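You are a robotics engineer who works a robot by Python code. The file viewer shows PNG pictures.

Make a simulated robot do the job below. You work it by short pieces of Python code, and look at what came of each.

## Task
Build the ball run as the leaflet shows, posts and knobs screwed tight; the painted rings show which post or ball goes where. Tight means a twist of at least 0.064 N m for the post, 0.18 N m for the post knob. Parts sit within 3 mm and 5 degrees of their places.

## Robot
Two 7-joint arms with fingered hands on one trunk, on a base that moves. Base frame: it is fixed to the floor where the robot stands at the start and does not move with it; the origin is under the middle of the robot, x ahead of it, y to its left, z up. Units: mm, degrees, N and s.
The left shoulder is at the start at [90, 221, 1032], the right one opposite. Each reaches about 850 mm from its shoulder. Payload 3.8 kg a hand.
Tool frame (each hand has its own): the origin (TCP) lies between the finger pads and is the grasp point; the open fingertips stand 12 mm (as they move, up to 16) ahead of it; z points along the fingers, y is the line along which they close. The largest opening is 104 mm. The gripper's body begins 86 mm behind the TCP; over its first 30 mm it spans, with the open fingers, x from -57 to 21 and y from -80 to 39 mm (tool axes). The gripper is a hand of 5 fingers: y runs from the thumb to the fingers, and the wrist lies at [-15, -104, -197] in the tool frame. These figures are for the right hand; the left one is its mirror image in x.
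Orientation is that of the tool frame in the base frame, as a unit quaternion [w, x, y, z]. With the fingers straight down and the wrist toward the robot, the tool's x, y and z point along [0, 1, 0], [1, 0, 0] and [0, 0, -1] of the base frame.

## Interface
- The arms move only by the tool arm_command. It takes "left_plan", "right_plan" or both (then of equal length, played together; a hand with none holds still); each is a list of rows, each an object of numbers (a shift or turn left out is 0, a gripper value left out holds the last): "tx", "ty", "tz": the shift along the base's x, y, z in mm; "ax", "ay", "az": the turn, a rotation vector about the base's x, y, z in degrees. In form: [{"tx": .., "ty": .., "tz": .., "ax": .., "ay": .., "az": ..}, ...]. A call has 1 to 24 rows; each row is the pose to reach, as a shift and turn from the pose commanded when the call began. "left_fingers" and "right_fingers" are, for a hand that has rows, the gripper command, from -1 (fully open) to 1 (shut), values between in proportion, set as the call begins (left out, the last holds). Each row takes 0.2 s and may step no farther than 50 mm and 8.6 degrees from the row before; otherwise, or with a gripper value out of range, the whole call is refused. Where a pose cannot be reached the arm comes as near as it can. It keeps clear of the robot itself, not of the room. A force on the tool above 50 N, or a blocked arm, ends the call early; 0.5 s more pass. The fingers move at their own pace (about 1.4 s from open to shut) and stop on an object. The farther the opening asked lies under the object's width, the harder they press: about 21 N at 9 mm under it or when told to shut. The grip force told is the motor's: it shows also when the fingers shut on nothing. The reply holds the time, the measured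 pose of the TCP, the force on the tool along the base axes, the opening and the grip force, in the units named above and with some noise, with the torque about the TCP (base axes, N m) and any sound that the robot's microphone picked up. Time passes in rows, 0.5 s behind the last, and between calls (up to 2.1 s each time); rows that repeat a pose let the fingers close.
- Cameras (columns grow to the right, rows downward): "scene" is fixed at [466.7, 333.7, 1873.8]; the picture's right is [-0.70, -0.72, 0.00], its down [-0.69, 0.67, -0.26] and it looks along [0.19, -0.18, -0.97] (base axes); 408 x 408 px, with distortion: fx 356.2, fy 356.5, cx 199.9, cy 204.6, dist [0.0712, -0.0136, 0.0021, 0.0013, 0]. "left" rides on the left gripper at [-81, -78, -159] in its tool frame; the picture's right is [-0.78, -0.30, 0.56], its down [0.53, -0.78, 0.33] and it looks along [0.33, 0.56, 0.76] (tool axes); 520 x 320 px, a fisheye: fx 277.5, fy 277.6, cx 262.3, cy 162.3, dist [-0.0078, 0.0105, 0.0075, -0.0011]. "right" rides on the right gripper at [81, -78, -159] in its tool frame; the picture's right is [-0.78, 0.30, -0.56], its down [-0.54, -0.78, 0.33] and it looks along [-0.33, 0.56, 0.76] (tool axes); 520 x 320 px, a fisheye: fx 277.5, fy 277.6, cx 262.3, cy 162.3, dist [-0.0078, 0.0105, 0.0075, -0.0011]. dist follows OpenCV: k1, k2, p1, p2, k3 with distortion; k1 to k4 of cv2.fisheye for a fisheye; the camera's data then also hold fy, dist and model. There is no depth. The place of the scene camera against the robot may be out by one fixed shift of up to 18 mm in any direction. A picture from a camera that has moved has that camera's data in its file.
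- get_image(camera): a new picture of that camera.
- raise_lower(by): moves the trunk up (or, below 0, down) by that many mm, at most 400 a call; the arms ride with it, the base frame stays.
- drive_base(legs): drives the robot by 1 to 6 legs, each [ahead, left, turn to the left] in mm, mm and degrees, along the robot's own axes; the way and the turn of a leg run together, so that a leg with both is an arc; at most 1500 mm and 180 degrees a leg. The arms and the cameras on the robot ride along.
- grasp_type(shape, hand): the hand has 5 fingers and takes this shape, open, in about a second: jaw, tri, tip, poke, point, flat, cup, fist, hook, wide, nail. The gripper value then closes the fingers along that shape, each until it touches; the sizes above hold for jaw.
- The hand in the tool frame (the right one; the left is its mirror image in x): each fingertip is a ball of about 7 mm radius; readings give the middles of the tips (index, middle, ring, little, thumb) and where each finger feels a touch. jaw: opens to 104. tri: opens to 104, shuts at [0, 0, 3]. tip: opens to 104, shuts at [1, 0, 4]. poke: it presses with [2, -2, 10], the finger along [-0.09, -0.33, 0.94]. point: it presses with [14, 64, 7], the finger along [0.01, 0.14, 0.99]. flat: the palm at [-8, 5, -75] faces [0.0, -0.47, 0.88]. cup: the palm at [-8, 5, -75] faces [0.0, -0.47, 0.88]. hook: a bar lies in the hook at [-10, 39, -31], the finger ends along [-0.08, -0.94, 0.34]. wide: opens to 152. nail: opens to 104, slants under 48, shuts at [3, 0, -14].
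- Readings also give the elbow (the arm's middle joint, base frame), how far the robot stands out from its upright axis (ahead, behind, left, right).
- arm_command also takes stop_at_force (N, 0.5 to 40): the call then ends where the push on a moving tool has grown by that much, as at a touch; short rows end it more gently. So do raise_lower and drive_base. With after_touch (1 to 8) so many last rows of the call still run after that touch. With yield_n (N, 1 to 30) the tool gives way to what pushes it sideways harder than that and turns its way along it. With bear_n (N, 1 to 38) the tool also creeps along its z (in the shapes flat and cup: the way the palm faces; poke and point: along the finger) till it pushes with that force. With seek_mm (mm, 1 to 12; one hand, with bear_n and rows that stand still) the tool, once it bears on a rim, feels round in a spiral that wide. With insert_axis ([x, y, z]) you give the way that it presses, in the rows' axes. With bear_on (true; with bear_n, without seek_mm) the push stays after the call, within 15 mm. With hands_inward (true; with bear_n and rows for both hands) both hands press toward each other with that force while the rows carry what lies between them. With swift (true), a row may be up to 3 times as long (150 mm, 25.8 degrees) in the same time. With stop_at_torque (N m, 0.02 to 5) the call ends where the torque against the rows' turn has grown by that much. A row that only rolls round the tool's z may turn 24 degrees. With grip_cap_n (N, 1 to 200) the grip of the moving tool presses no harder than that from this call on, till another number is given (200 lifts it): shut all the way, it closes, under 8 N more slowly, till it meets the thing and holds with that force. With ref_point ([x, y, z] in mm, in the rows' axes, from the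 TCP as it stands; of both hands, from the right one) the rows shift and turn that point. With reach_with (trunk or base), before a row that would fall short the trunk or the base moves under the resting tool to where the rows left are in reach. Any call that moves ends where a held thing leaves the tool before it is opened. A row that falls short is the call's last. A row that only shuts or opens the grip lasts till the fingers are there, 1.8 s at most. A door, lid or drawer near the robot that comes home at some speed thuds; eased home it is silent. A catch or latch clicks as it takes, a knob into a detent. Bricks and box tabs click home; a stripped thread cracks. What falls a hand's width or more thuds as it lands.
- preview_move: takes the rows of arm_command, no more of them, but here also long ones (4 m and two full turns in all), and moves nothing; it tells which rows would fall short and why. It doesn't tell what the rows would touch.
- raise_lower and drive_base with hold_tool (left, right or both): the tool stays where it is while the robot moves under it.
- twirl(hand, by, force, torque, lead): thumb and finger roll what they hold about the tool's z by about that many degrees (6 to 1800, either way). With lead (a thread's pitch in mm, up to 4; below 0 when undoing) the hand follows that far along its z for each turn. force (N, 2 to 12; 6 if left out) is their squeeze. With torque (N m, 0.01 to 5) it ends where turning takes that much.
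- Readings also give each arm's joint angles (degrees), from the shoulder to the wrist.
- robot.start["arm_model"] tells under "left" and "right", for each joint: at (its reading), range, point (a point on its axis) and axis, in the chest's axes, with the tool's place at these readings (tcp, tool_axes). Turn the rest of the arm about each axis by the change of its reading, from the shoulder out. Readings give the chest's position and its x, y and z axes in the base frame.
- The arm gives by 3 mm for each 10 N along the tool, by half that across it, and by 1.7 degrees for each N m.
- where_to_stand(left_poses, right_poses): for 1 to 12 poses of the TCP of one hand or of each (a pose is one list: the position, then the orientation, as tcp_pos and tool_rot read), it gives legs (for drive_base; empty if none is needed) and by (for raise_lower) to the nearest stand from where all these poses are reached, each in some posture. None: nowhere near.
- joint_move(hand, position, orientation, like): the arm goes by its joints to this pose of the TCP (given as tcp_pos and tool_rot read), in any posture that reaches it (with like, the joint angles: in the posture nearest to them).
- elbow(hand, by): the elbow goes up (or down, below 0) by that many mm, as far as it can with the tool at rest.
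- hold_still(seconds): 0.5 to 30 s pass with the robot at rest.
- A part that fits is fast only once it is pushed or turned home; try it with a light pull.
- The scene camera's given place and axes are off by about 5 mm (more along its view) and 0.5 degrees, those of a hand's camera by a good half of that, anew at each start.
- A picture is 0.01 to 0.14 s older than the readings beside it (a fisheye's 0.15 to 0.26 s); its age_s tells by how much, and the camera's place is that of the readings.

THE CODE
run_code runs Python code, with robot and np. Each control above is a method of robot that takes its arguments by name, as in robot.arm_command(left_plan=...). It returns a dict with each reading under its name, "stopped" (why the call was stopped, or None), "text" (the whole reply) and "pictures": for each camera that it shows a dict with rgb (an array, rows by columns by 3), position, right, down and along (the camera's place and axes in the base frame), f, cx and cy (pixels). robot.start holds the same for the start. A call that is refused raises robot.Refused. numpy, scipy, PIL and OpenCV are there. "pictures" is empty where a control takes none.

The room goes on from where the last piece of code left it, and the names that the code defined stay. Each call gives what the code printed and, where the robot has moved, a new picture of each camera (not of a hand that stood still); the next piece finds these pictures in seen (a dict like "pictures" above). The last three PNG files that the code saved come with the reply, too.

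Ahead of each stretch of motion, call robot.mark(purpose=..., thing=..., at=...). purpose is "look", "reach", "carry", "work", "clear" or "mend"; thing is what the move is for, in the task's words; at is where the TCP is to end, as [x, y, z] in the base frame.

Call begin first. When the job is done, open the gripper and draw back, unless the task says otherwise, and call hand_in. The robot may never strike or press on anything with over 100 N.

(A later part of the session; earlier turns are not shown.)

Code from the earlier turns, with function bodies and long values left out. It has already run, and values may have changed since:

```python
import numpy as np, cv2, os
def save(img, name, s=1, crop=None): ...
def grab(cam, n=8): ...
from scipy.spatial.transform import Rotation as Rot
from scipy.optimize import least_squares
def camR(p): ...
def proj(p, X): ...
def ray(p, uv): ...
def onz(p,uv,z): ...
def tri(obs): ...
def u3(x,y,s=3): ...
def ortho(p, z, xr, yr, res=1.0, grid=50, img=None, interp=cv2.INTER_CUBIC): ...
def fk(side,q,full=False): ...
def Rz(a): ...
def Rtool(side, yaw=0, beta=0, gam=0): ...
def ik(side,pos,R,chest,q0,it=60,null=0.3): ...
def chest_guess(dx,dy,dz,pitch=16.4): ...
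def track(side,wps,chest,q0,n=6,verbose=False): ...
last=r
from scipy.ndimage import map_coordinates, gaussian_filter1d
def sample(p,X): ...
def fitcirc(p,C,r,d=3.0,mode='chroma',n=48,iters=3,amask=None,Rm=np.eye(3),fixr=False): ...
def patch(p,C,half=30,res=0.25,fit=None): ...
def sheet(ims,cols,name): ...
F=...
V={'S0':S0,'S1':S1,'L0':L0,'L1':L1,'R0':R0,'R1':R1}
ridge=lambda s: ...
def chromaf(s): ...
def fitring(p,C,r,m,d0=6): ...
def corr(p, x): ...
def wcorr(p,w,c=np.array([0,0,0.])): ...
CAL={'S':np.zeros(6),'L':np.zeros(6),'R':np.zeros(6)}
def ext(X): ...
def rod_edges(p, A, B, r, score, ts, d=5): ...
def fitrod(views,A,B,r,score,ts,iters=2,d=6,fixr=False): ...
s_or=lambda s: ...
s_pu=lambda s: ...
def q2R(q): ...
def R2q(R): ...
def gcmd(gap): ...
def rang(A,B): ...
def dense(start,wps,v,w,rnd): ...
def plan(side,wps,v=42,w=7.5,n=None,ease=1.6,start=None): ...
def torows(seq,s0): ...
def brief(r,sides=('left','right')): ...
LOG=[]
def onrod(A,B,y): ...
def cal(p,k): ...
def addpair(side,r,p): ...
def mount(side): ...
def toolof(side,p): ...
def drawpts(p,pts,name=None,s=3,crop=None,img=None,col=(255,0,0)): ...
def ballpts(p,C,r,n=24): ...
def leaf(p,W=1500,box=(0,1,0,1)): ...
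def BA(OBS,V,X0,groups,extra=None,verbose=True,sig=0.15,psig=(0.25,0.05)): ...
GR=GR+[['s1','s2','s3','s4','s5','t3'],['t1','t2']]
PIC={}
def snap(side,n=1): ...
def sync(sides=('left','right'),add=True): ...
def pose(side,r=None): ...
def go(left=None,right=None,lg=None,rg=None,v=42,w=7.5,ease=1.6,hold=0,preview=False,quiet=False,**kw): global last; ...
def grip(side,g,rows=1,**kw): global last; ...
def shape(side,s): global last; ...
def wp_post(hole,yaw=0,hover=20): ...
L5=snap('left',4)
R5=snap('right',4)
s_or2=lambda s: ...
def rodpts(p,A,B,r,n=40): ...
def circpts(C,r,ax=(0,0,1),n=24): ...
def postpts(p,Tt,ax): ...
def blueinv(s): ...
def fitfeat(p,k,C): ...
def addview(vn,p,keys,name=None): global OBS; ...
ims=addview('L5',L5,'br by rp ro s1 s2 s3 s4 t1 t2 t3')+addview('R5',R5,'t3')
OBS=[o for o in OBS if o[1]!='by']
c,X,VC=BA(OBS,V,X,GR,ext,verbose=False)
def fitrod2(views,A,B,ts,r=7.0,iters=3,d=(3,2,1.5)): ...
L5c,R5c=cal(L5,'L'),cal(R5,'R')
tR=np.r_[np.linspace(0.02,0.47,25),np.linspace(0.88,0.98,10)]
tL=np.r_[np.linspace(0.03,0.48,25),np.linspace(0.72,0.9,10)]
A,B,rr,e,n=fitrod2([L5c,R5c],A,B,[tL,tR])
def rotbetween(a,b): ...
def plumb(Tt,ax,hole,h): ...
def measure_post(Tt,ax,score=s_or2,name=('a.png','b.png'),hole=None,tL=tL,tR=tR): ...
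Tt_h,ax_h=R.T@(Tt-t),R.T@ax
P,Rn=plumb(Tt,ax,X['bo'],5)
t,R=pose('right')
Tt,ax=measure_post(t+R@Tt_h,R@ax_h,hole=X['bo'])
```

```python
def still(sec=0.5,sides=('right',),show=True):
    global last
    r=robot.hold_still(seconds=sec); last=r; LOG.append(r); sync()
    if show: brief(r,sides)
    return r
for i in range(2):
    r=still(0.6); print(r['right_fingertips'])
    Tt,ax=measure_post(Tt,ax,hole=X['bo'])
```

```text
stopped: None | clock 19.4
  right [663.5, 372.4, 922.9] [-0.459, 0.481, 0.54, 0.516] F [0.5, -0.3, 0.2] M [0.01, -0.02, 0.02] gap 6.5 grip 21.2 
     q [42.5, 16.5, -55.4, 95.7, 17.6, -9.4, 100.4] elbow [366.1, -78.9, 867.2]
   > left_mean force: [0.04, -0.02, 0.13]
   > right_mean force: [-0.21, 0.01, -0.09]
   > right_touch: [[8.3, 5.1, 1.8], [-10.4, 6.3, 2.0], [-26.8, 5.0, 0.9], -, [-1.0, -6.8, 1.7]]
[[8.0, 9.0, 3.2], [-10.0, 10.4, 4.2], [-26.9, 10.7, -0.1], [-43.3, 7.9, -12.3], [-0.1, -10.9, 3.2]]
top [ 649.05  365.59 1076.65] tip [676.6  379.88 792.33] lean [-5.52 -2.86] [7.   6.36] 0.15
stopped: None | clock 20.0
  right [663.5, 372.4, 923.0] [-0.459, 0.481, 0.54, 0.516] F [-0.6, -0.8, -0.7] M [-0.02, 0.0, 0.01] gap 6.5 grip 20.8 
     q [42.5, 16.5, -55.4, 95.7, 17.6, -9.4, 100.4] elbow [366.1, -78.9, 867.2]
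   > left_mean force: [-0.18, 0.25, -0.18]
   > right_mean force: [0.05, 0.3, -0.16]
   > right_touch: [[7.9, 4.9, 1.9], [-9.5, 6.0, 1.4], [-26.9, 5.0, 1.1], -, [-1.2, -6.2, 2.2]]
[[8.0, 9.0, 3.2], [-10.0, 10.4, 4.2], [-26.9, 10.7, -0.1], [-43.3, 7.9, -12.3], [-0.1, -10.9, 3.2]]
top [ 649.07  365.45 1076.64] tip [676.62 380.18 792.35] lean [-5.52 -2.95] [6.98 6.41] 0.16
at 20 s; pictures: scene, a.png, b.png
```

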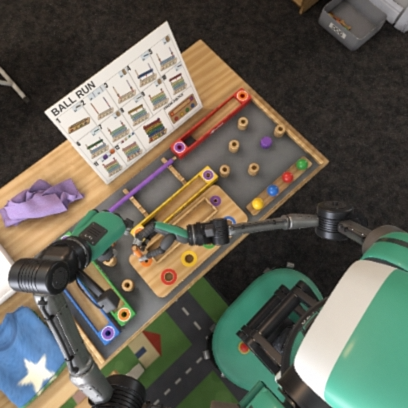

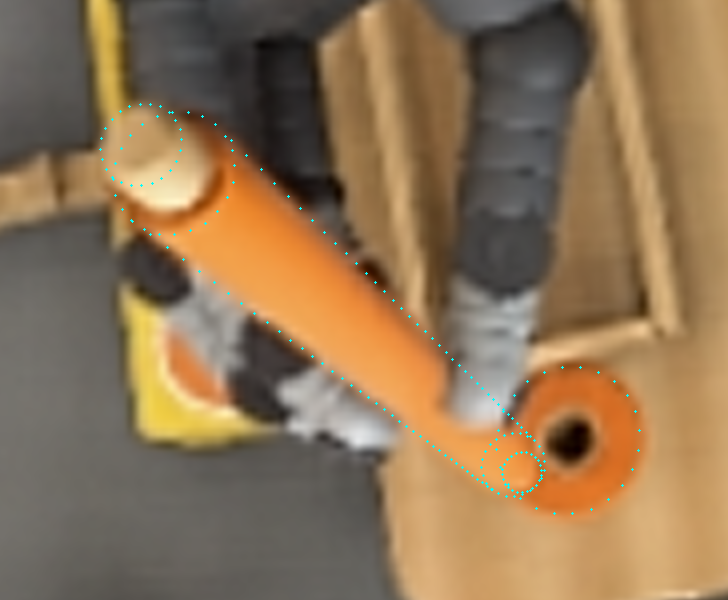

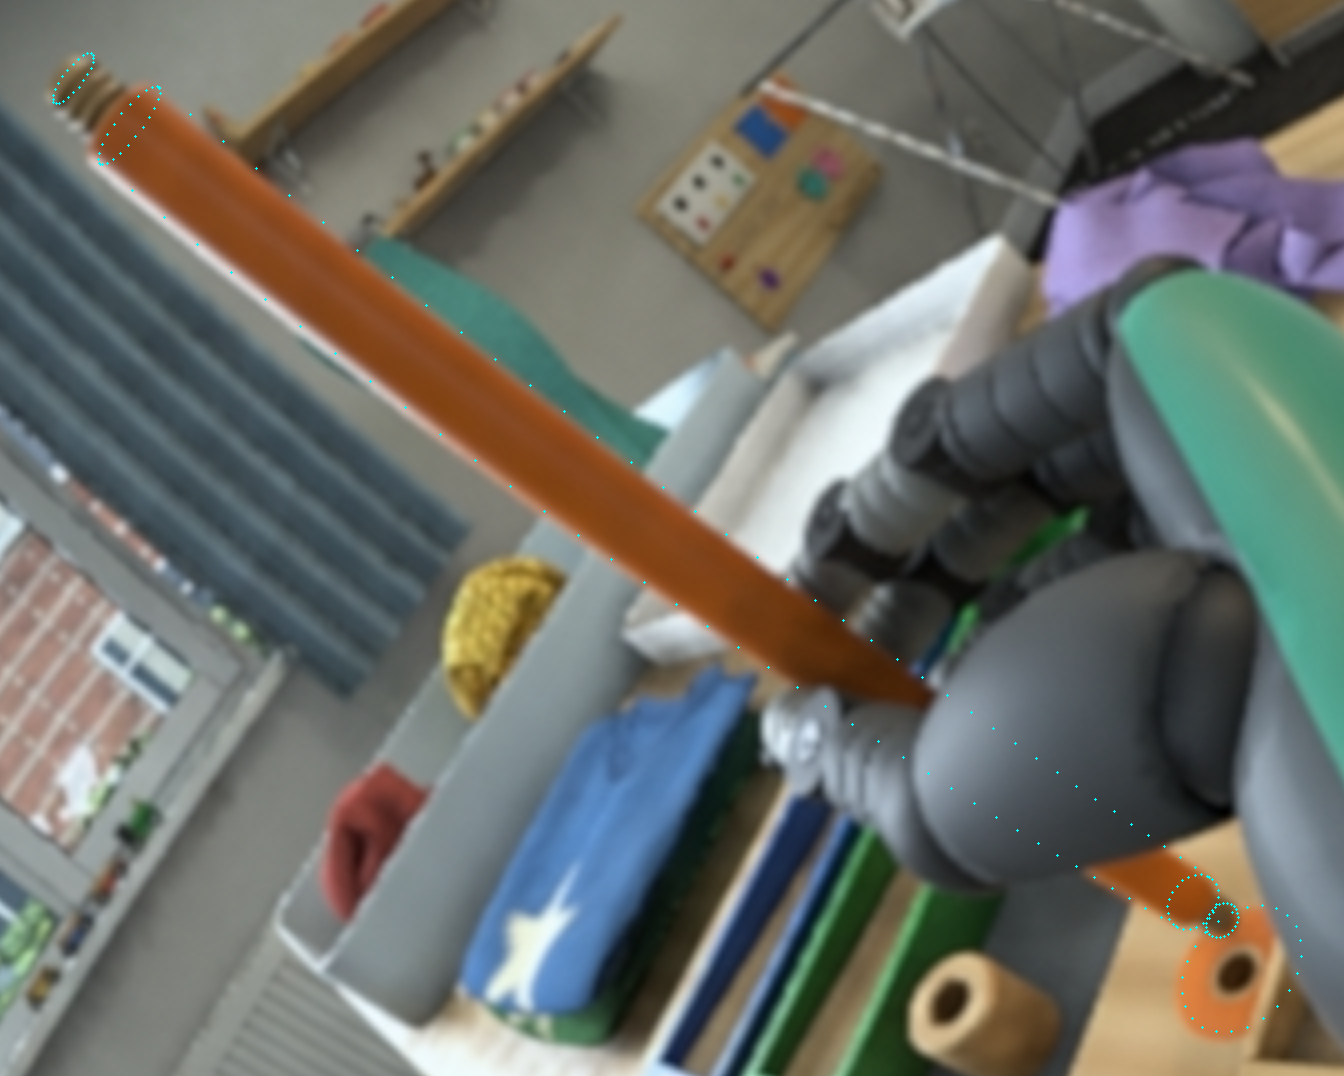

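```python
t,R=pose('right'); Tt_h,ax_h=R.T@(Tt-t),R.T@ax; print(ax_h)
P,Rn=plumb(Tt,ax,X['bo'],3)
r=go(right=[(P,Rn)],v=6,w=2); print(r['right_fingertips'])
t,R=pose('right'); Tt,ax=measure_post(t+R@Tt_h,R@ax_h,hole=X['bo']); print(X['bo'])
```

```text
[ 1.    0.02 -0.1 ]
stopped: None | clock 21.3
  right [666.7, 373.0, 921.6] [-0.471, 0.516, 0.531, 0.48] F [0.2, 0.2, -0.6] M [0.01, 0.01, -0.01] gap 6.6 grip 21.0 
     q [45.4, 17.5, -56.6, 97.3, 21.4, -16.7, 102.3] elbow [378.9, -85.5, 876.7]
   > right_touch: [[8.1, 6.5, 1.8], [-9.5, 5.8, 2.5], [-27.6, 4.8, 1.1], -, [0.6, -6.7, 1.6]]
   > right joints allow a turn about the tool's z of: [170.0, -130.0]
  at right [667.56 373.42 921.01] err [ 2.27 -0.56 -0.43] [ 0.09  0.   -0.06]
[[7.7, 9.4, 4.0], [-10.0, 10.4, 4.2], [-26.9, 10.7, -0.1], [-43.3, 7.9, -12.3], [-0.3, -12.2, 3.1]]
top [ 669.58  372.15 1075.52] tip [666.43 373.77 789.54] lean [ 0.63 -0.33] [7.08 6.28] 0.19
[666.02 374.94 786.98]
at 21 s; pictures: scene, right, a.png, b.png
```

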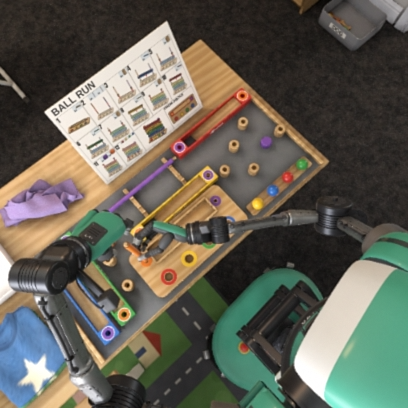

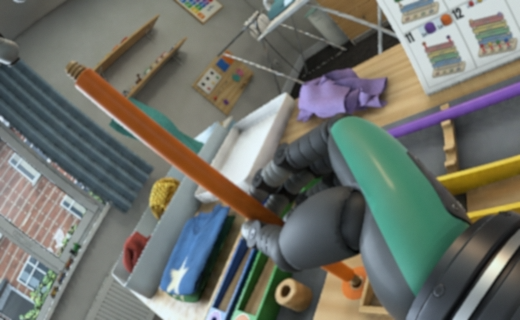

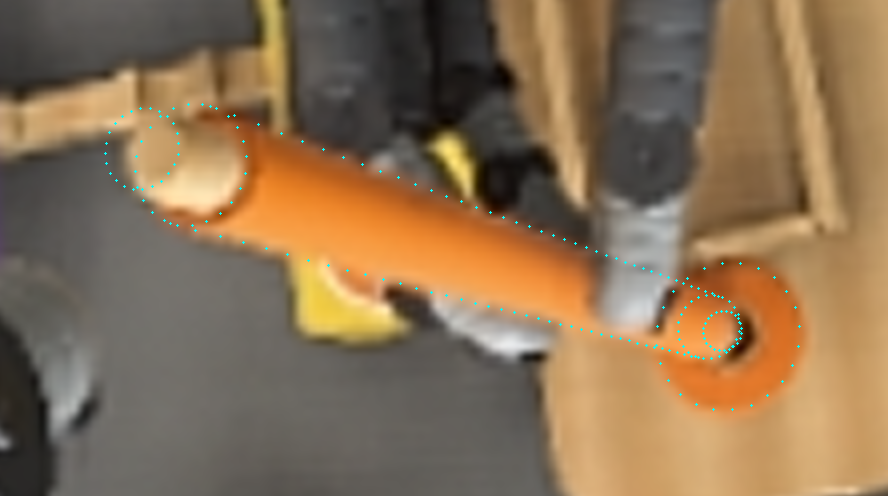

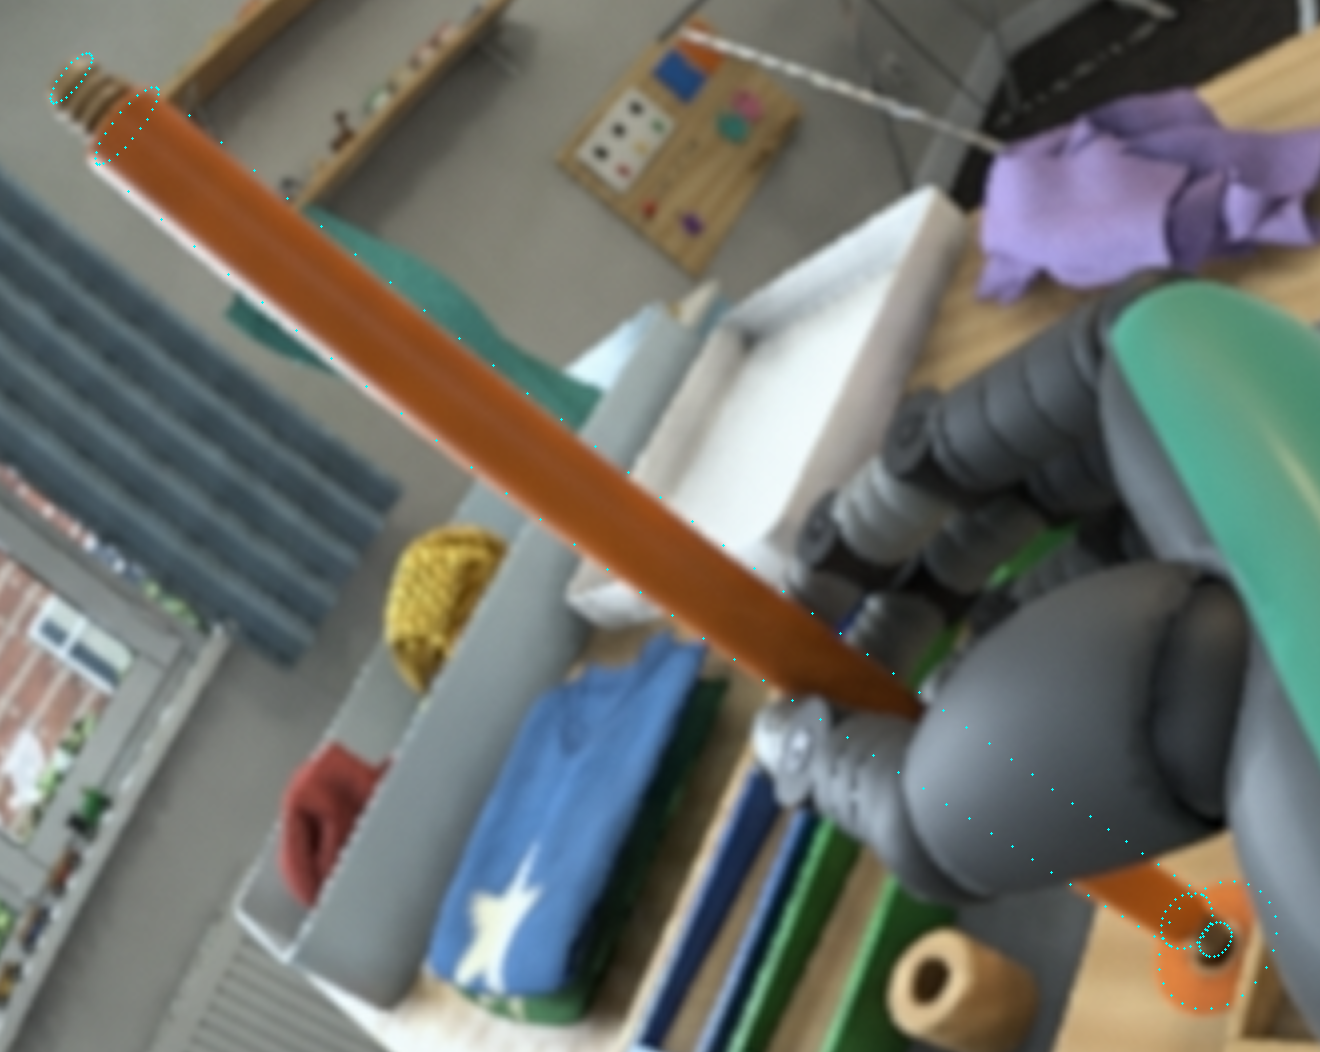

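```python
def reloc(p,keys,sig=(0.5,0.1),verbose=True,extra=()):
    ob=list(extra)
    for k in keys.split():
        f=fitfeat(p,k,X[k])
        if f and f['res']<0.45 and np.linalg.norm(f['C']-X[k])<5: ob.append((k,X[k],f['uv']))
    if not ob: print('reloc: none'); return p
    P_=np.array([o[1] for o in ob]); U=np.array([o[2] for o in ob])
    def res(x):
        e=((proj(corr(p,x),P_)-U)/0.15).ravel()
        return np.r_[np.sign(e)*np.sqrt(8*(np.sqrt(1+e*e/4)-1)),x[:3]/sig[0],x[3:]/sig[1]]
    s=least_squares(res,np.zeros(6)); q=corr(p,s.x)
    if verbose: print('reloc',[o[0] for o in ob],'before',(U-proj(p,P_)).mean(0),'x',s.x,'rms',np.sqrt(((U-proj(q,P_))**2).mean()).round(2))
    return q
Lc=reloc(cal(PIC['left'],'L'),'br rp s1 s2 s3 s4 t1 t2 t3'); Rc=reloc(cal(PIC['right'],'R'),'t3')
A,B,rr,e,n=fitrod2([Lc,Rc],Tt-ax*12,Tt-ax*272,[tL,tR]); ax=(A-B)/np.linalg.norm(A-B); Tt=A+ax*12; print(Tt,Tt-ax*286,rr,e,n,np.degrees(ax[:2]))
pts=np.vstack([postpts(Lc,Tt,ax),circpts(X['bo'],16.7),circpts(X['bo'],5)])
drawpts(Lc,pts,'a.png',14,(290,205,395,265),col=(0,255,255))
pts=np.vstack([postpts(Rc,Tt,ax),circpts(X['bo'],16.7),circpts(X['bo'],5)])
drawpts(Rc,pts,'b.png',14,(320,250,385,310),col=(0,255,255));drawpts(Rc,pts,'c.png',10,(55,50,140,130),col=(0,255,255));
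```

```text
reloc ['br', 's1', 's3', 's4', 't1', 't2', 't3'] before [ 0.16 -0.07] x [ 0.02  0.11  0.32 -0.01 -0.03 -0.01] rms 0.06
reloc ['t3'] before [-0.34  0.54] x [ 0.16 -0.24  0.1   0.06  0.03 -0.02] rms 0.02
[ 669.99  372.06 1075.52] [667.06 373.6  789.54] [7.05 6.29] 0.19010841095786857 [35, 35, 35, 35] [ 0.59 -0.31]
at 21 s; pictures: a.png, b.png, c.png
```

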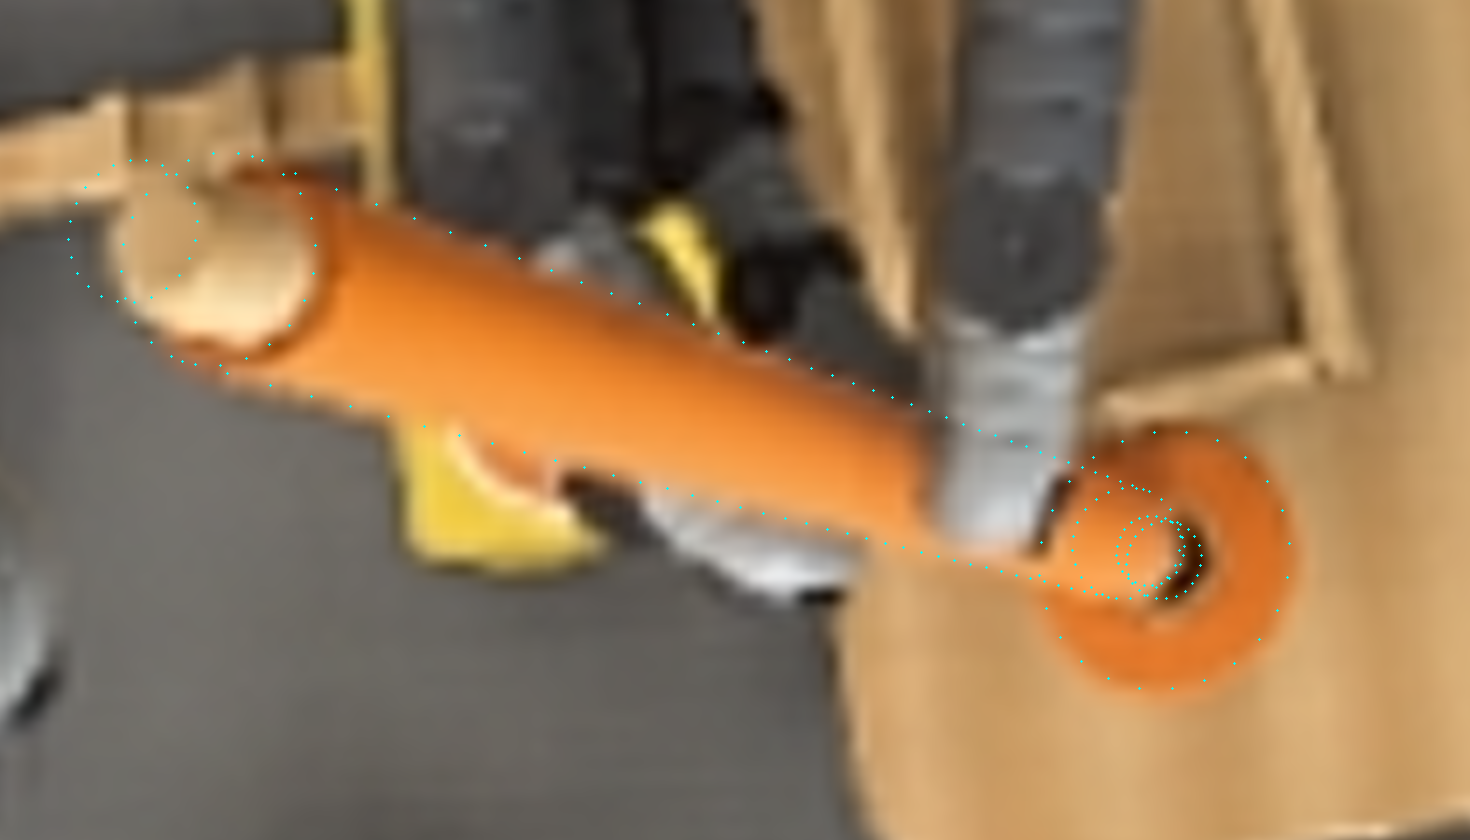

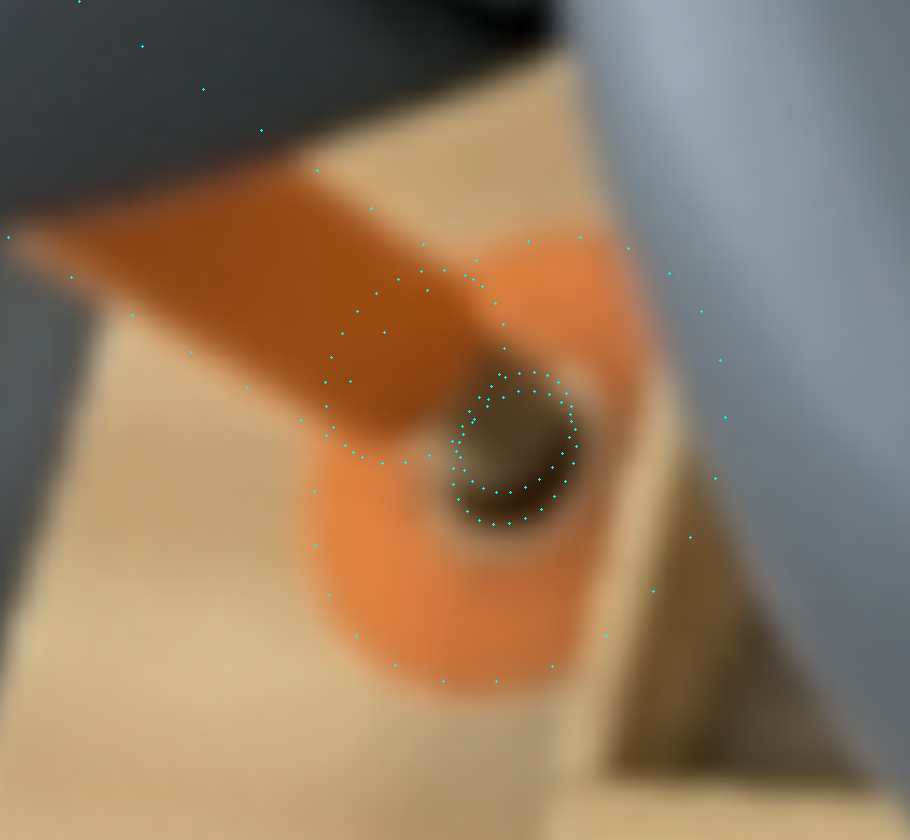

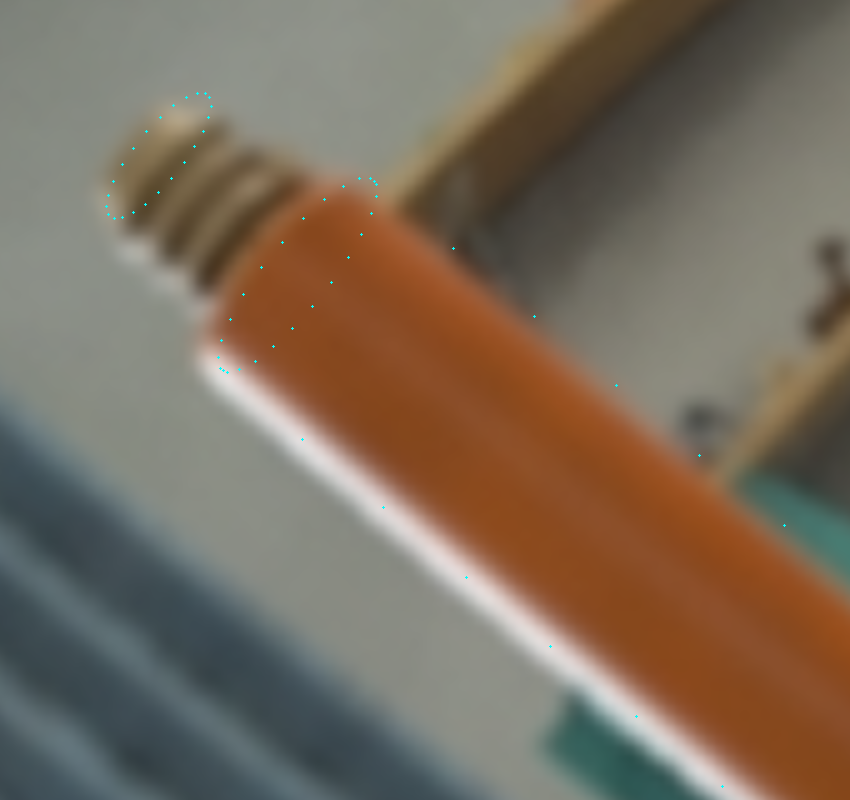

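```python
t,R=pose('right'); t0=t.copy(); Tt=Tt+[-1.3,0.5,0]; Tt_h,ax_h=R.T@(Tt-t),R.T@ax
robot.mark(purpose="work", thing="orange post", at=(t+[-1.2,1.8,-8]).round().tolist())
def raw(sides=None,**kw):
    global last
    r=robot.arm_command(**kw); last=r; LOG.append(r); sync()
    sides=sides or [s for s in('left','right') if s+'_plan' in kw]
    brief(r,sides)
    for s in sides: print('  at',s,pose(s)[0])
    return r
rows=[dict(tx=-1.2,ty=1.8,tz=0),dict(tx=-1.2,ty=1.8,tz=-0.5)]+[dict(tx=-1.2,ty=1.8,tz=-z) for z in(2,4,6,8,10,12,14)]
r=raw(right_plan=rows,stop_at_force=3)
t,R=pose('right'); print(t-t0)
Tt,ax=measure_post(t+R@Tt_h,R@ax_h,hole=X['bo']); print(X['bo'])
```

```text
stopped: stopped in row 7 (right hand): the force on the tool changed by as much as was asked; the commanded pose now lies on the row's line, as far along as the tool got | clock 23.1
  right [665.9, 375.1, 918.0] [-0.471, 0.517, 0.531, 0.479] F [0.6, 0.1, 0.5] M [0.02, -0.04, 0.01] gap 7.5 grip 20.7 
     q [45.0, 17.0, -56.6, 96.9, 21.1, -16.4, 101.9] elbow [379.2, -80.4, 875.2]
   > right_touch: [[4.5, 7.7, 2.4], [-9.6, 5.1, 1.2], [-26.0, 3.6, 0.9], -, [0.2, -6.0, 1.6]]
   > right joints allow a turn about the tool's z of: [170.0, -130.0]
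   > stopped in row 7 (right hand): the force on the tool changed by as much as was asked; the commanded pose now lies on the row's line, as far along as the tool got
  at right [666.96 375.27 917.77]
[-0.6   1.86 -3.24]
top [ 686.92  380.5  1069.72] tip [651.44 371.24 786.08] lean [7.11 1.86] [6.87 6.97] 0.18
[666.02 374.94 786.98]
at 23 s; pictures: scene, right, a.png, b.png
```

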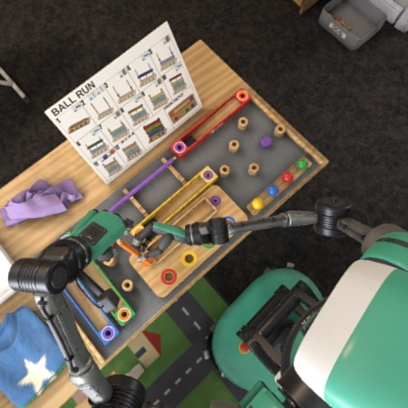

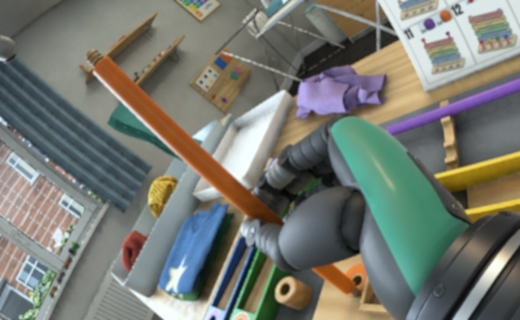

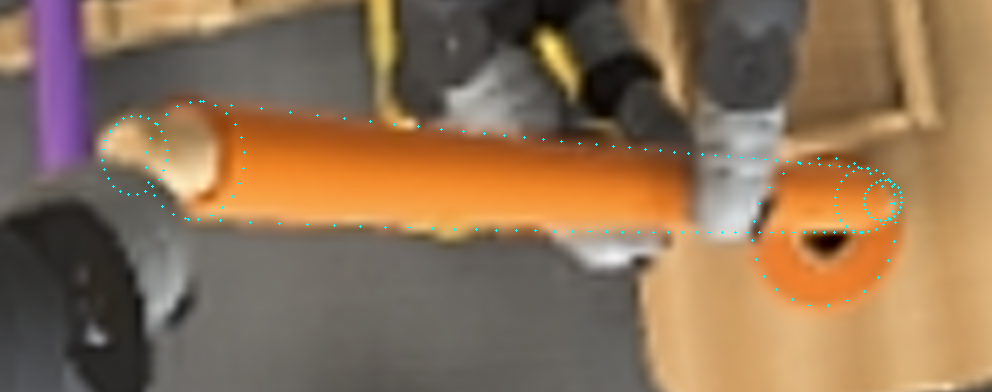

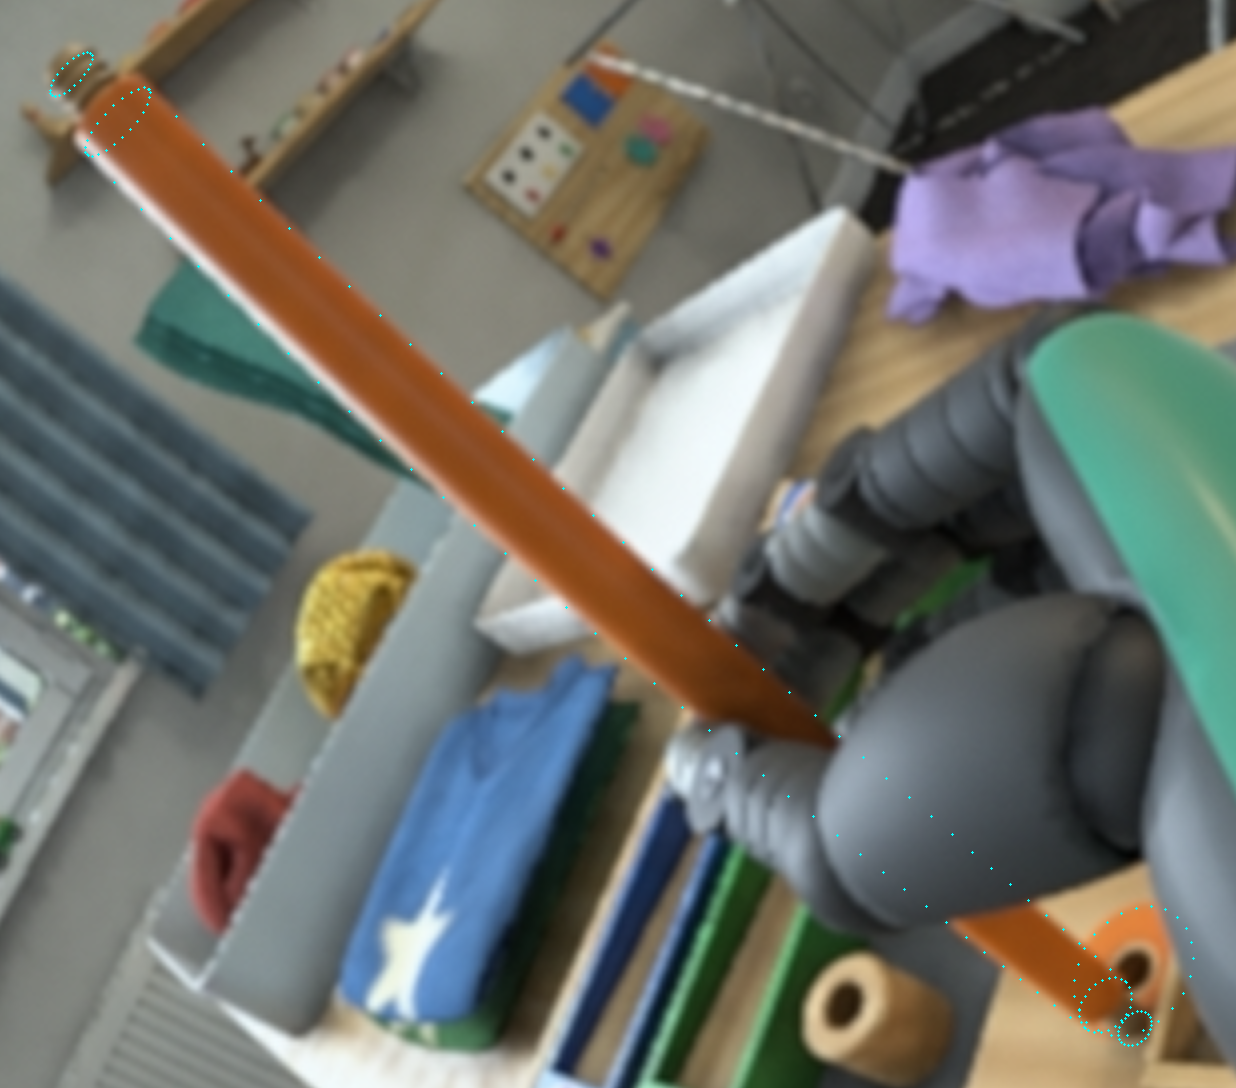

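```python
Tt=Tt+ax*1.2
Rl=Rtool('left',-75); pin=Tt-ax*20; Pl=pin-Rl@np.array([-0.5,0,3.0])
robot.mark(purpose="reach", thing="orange post", at=Pl.round().tolist())
r=go(left=[(Pl+[-2,0,40],Rl),(Pl,Rl)],v=22)
Lc=cal(snap('left',2),'L'); Rc=cal(snap('right',2),'R')
drawpts(Lc,postpts(Lc,Tt,ax),'a.png',3,col=(0,255,255)); drawpts(Rc,postpts(Rc,Tt,ax),'b.png',3,col=(0,255,255));
print(r['text'])
```

```text
stopped: None | clock 24.8
  left [685.2, 380.7, 1054.9] [-0.001, 0.991, 0.131, 0.002] F [-0.6, 0.5, -0.1] M [0.0, 0.0, 0.03] gap 37.8 grip 0.1 
     q [84.6, 42.2, -39.9, 84.1, 96.3, -97.2, -35.2] elbow [426.4, 604.4, 1062.6]
   > right_touch: [[4.5, 6.9, 2.4], [-10.3, 4.6, 1.3], [-26.5, 2.8, 1.1], -, [-0.3, -5.4, 1.9]]
   > left joints allow a turn about the tool's z of: [60.0, -200.0]
  at left [ 684.18  380.78 1053.67] err [-0.89  0.76 -0.41] [ 0.05 -0.19 -0.02]
clock: 24.8
left_tcp_pos: [685.2, 380.7, 1054.9]
left_tool_rot: [-0.001, 0.991, 0.131, 0.002]
left_force: [-0.6, 0.5, -0.1]
left_moment: [0.0, 0.0, 0.03]
left_finger_gap: 37.8
left_grip_force: 0.1
left_shape: tip
left_fingertips: [[-0.2, 24.2, 2.6], [8.7, -4.0, -46.8], [24.7, -7.0, -54.5], [35.3, -7.8, -61.0], [-0.5, -25.8, 3.0]]
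left_joint angles: [84.6, 42.2, -39.9, 84.1, 96.3, -97.2, -35.2]
left_elbow: [426.4, 604.4, 1062.6]
right_tcp_pos: [666.7, 375.0, 918.1]
right_tool_rot: [-0.471, 0.517, 0.53, 0.48]
right_force: [0.2, 0.0, 0.9]
right_moment: [0.03, 0.01, 0.03]
right_finger_gap: 7.4
right_grip_force: 20.5
right_shape: jaw
right_fingertips: [[3.8, 10.8, 4.2], [-10.3, 9.7, 2.7], [-26.9, 7.6, 0.0], [-43.3, 7.9, -12.3], [0.9, -11.0, 1.5]]
right_touch: [[4.5, 6.9, 2.4], [-10.3, 4.6, 1.3], [-26.5, 2.8, 1.1], -, [-0.3, -5.4, 1.9]]
right_joint angles: [44.8, 17.1, -56.5, 97.1, 21.1, -16.4, 101.9]
right_elbow: [376.4, -82.0, 875.1]
left joints allow a turn about the tool's z of: [60.0, -200.0]
trunk travel left (down, up): [-186.0, 270.0]
robot x, y, heading: [140.7, 200.1, 0.5]
stands out: [612.0, 387.0, 473.0, 362.0]
chest position: [158.9, 191.7, 1112.1]
chest axes: [[0.9825, 0.0058, -0.1861], [-0.0044, 1.0, 0.0082], [0.1861, -0.0072, 0.9825]]
at 25 s; pictures: scene, left, a.png, b.png
```

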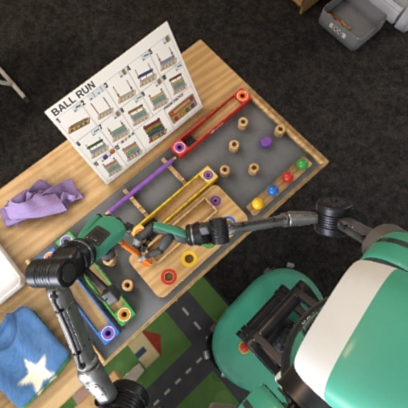

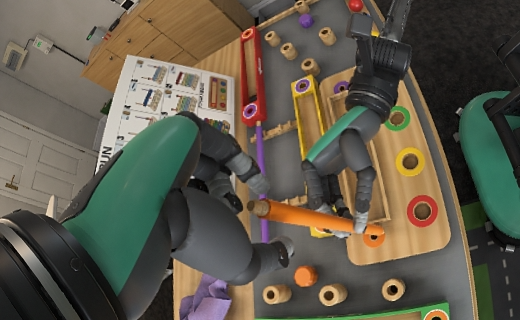

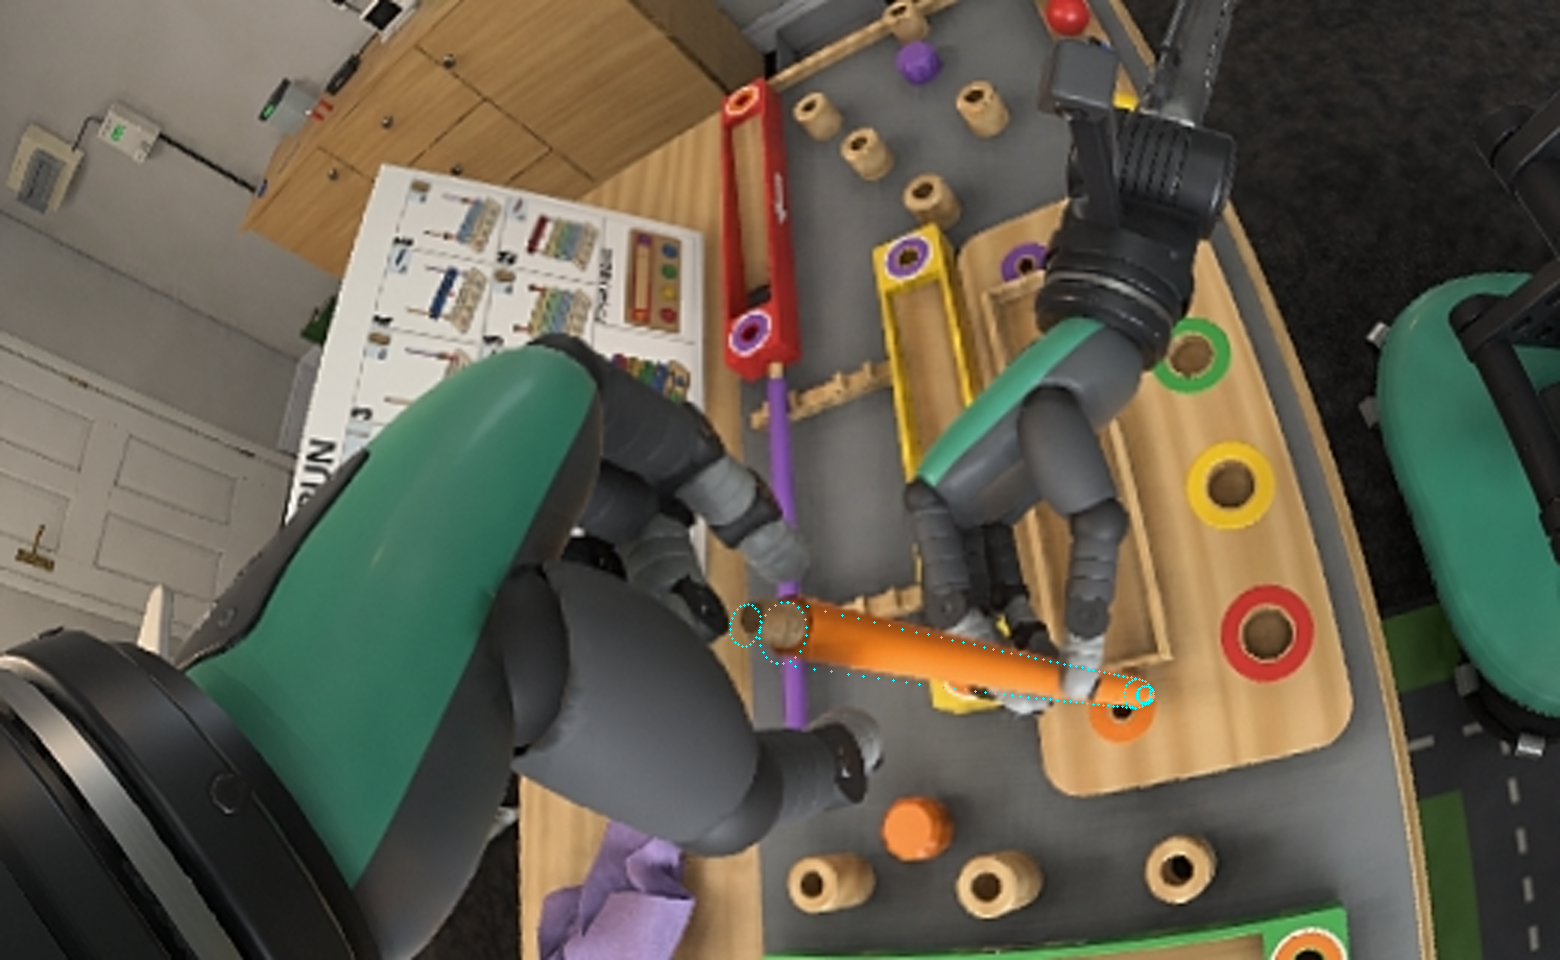

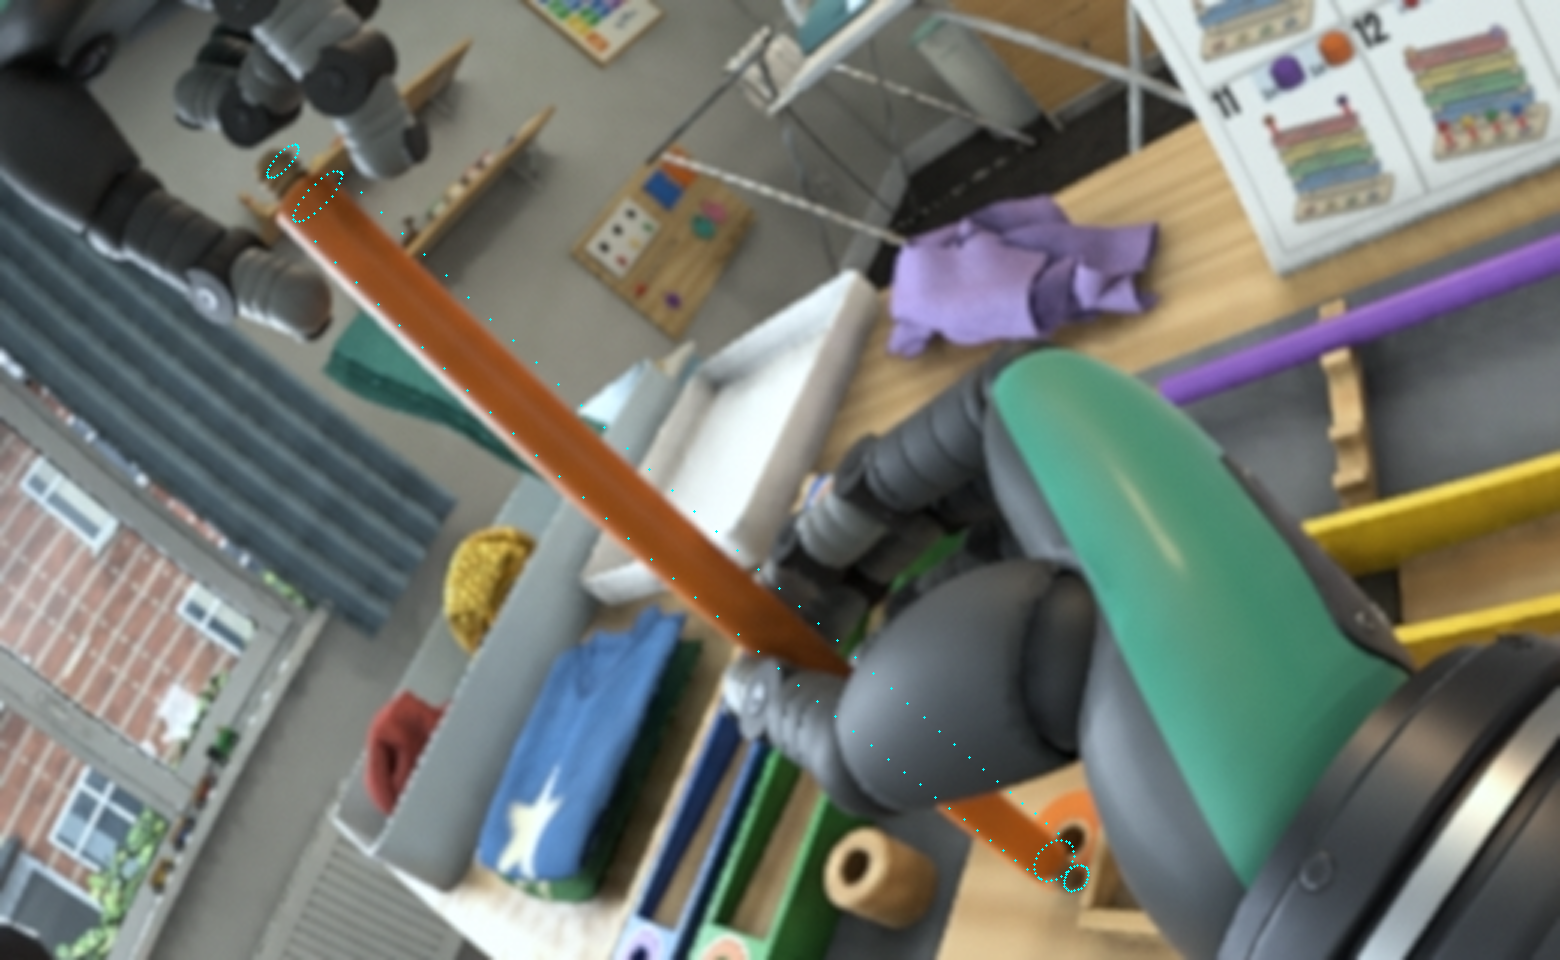

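```python
r=grip('left',1.0,grip_cap_n=9); print(r['right_touch'] if 'right_touch' in r else None, r['right_force'])
tL2=np.r_[np.linspace(0.1,0.48,25),np.linspace(0.72,0.9,10)]; tR2=np.r_[np.linspace(0.1,0.47,25),np.linspace(0.88,0.98,10)]
def measure_post(Tt,ax,score=s_or2,hole=None,tL=tL2,tR=tR2,kL='br s1 s3 s4 t1 t2 t3',kR='t3'):
    Lc,Rc=reloc(cal(snap('left',3),'L'),kL),reloc(cal(snap('right',3),'R'),kR)
    A,B,rr,e,n=fitrod([Lc,Rc],Tt-ax*12,Tt-ax*272,7,score,np.linspace(0.1,0.98,50),iters=2)
    print(' colour fit',A,B,rr)
    A,B,rr,e,n=fitrod2([Lc,Rc],A,B,[tL,tR]); ax=(A-B)/np.linalg.norm(A-B); Tt=A+ax*((Tt-A)@ax)
    print('top',Tt,'tip',Tt-ax*286,'lean',np.degrees(ax[:2]),rr,round(e,2))
    for p,nm,s in((Lc,'a.png',9),(Rc,'b.png',5)):
        pts=postpts(p,Tt,ax)
        if hole is not None: pts=np.vstack([pts,circpts(hole,16.7)])
        uv=proj(p,pts); lo=np.maximum(uv.min(0)-12,0).astype(int); hi=np.minimum(uv.max(0)+12,[520,320]).astype(int)
        drawpts(p,pts,nm,s,(lo[0],lo[1],hi[0],hi[1]),col=(0,255,255))
    return Tt,ax
Tt,ax=measure_post(Tt,ax,hole=X['bo'])
for s in('left','right'):
    t,R=pose(s); C=Tt+ax*((t-Tt)@ax); print(s,R.T@(C-t),C)
```

```text
stopped: None | clock 27.1
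  left [685.3, 380.9, 1055.3] [0.0, 0.991, 0.131, 0.002] F [0.5, 0.3, 0.7] M [0.02, 0.0, 0.05] gap 11.5 grip 0.1 
     q [84.6, 42.2, -39.9, 84.0, 96.3, -97.2, -35.2] elbow [426.4, 604.4, 1062.6]
   > left_mean force: [0.03, 0.32, 0.18]
   > left_touch: [[-4.4, 5.2, 1.9], -, -, -, [-5.2, 0.0, 0.7]]
   > right_mean force: [-0.39, -0.27, 1.56]
   > right_touch: [[5.0, 6.2, 1.6], [-10.3, 5.0, 2.5], [-26.8, 4.2, 1.6], -, [-0.5, -6.8, 2.4]]
   > left joints allow a turn about the tool's z of: [60.0, -200.0]
   tips [[-0.2, 9.8, 2.7], [9.4, -4.4, -52.9], [24.6, -6.7, -61.1], [36.1, -7.3, -67.4], [0.2, -5.9, 1.4]]
[[5.0, 6.2, 1.6], [-10.3, 5.0, 2.5], [-26.8, 4.2, 1.6], None, [-0.5, -6.8, 2.4]] [-3.0, -0.8, 3.3]
reloc ['br', 's1', 's3', 's4', 't1', 't2', 't3'] before [ 0.39 -0.23] x [-0.2  -0.27  0.34 -0.07 -0.05  0.05] rms 0.12
reloc ['t3'] before [-0.17 -1.78] x [ 0.07  0.77 -0.39 -0.2   0.02  0.01] rms 0.07
 colour fit [ 675.07  375.61 1060.45] [657.51 373.34 800.6 ] [6.98 6.95]
top [ 675.99  375.48 1071.69] tip [657.09 373.05 786.33] lean [3.79 0.49] [7.02 6.35] 0.17
left [-10.55   2.96  -0.71] [ 674.88  375.34 1054.8 ]
right [ 0.01 -0.76 -0.63] [665.9  374.18 919.32]
at 27 s; pictures: scene, left, a.png, b.png
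```

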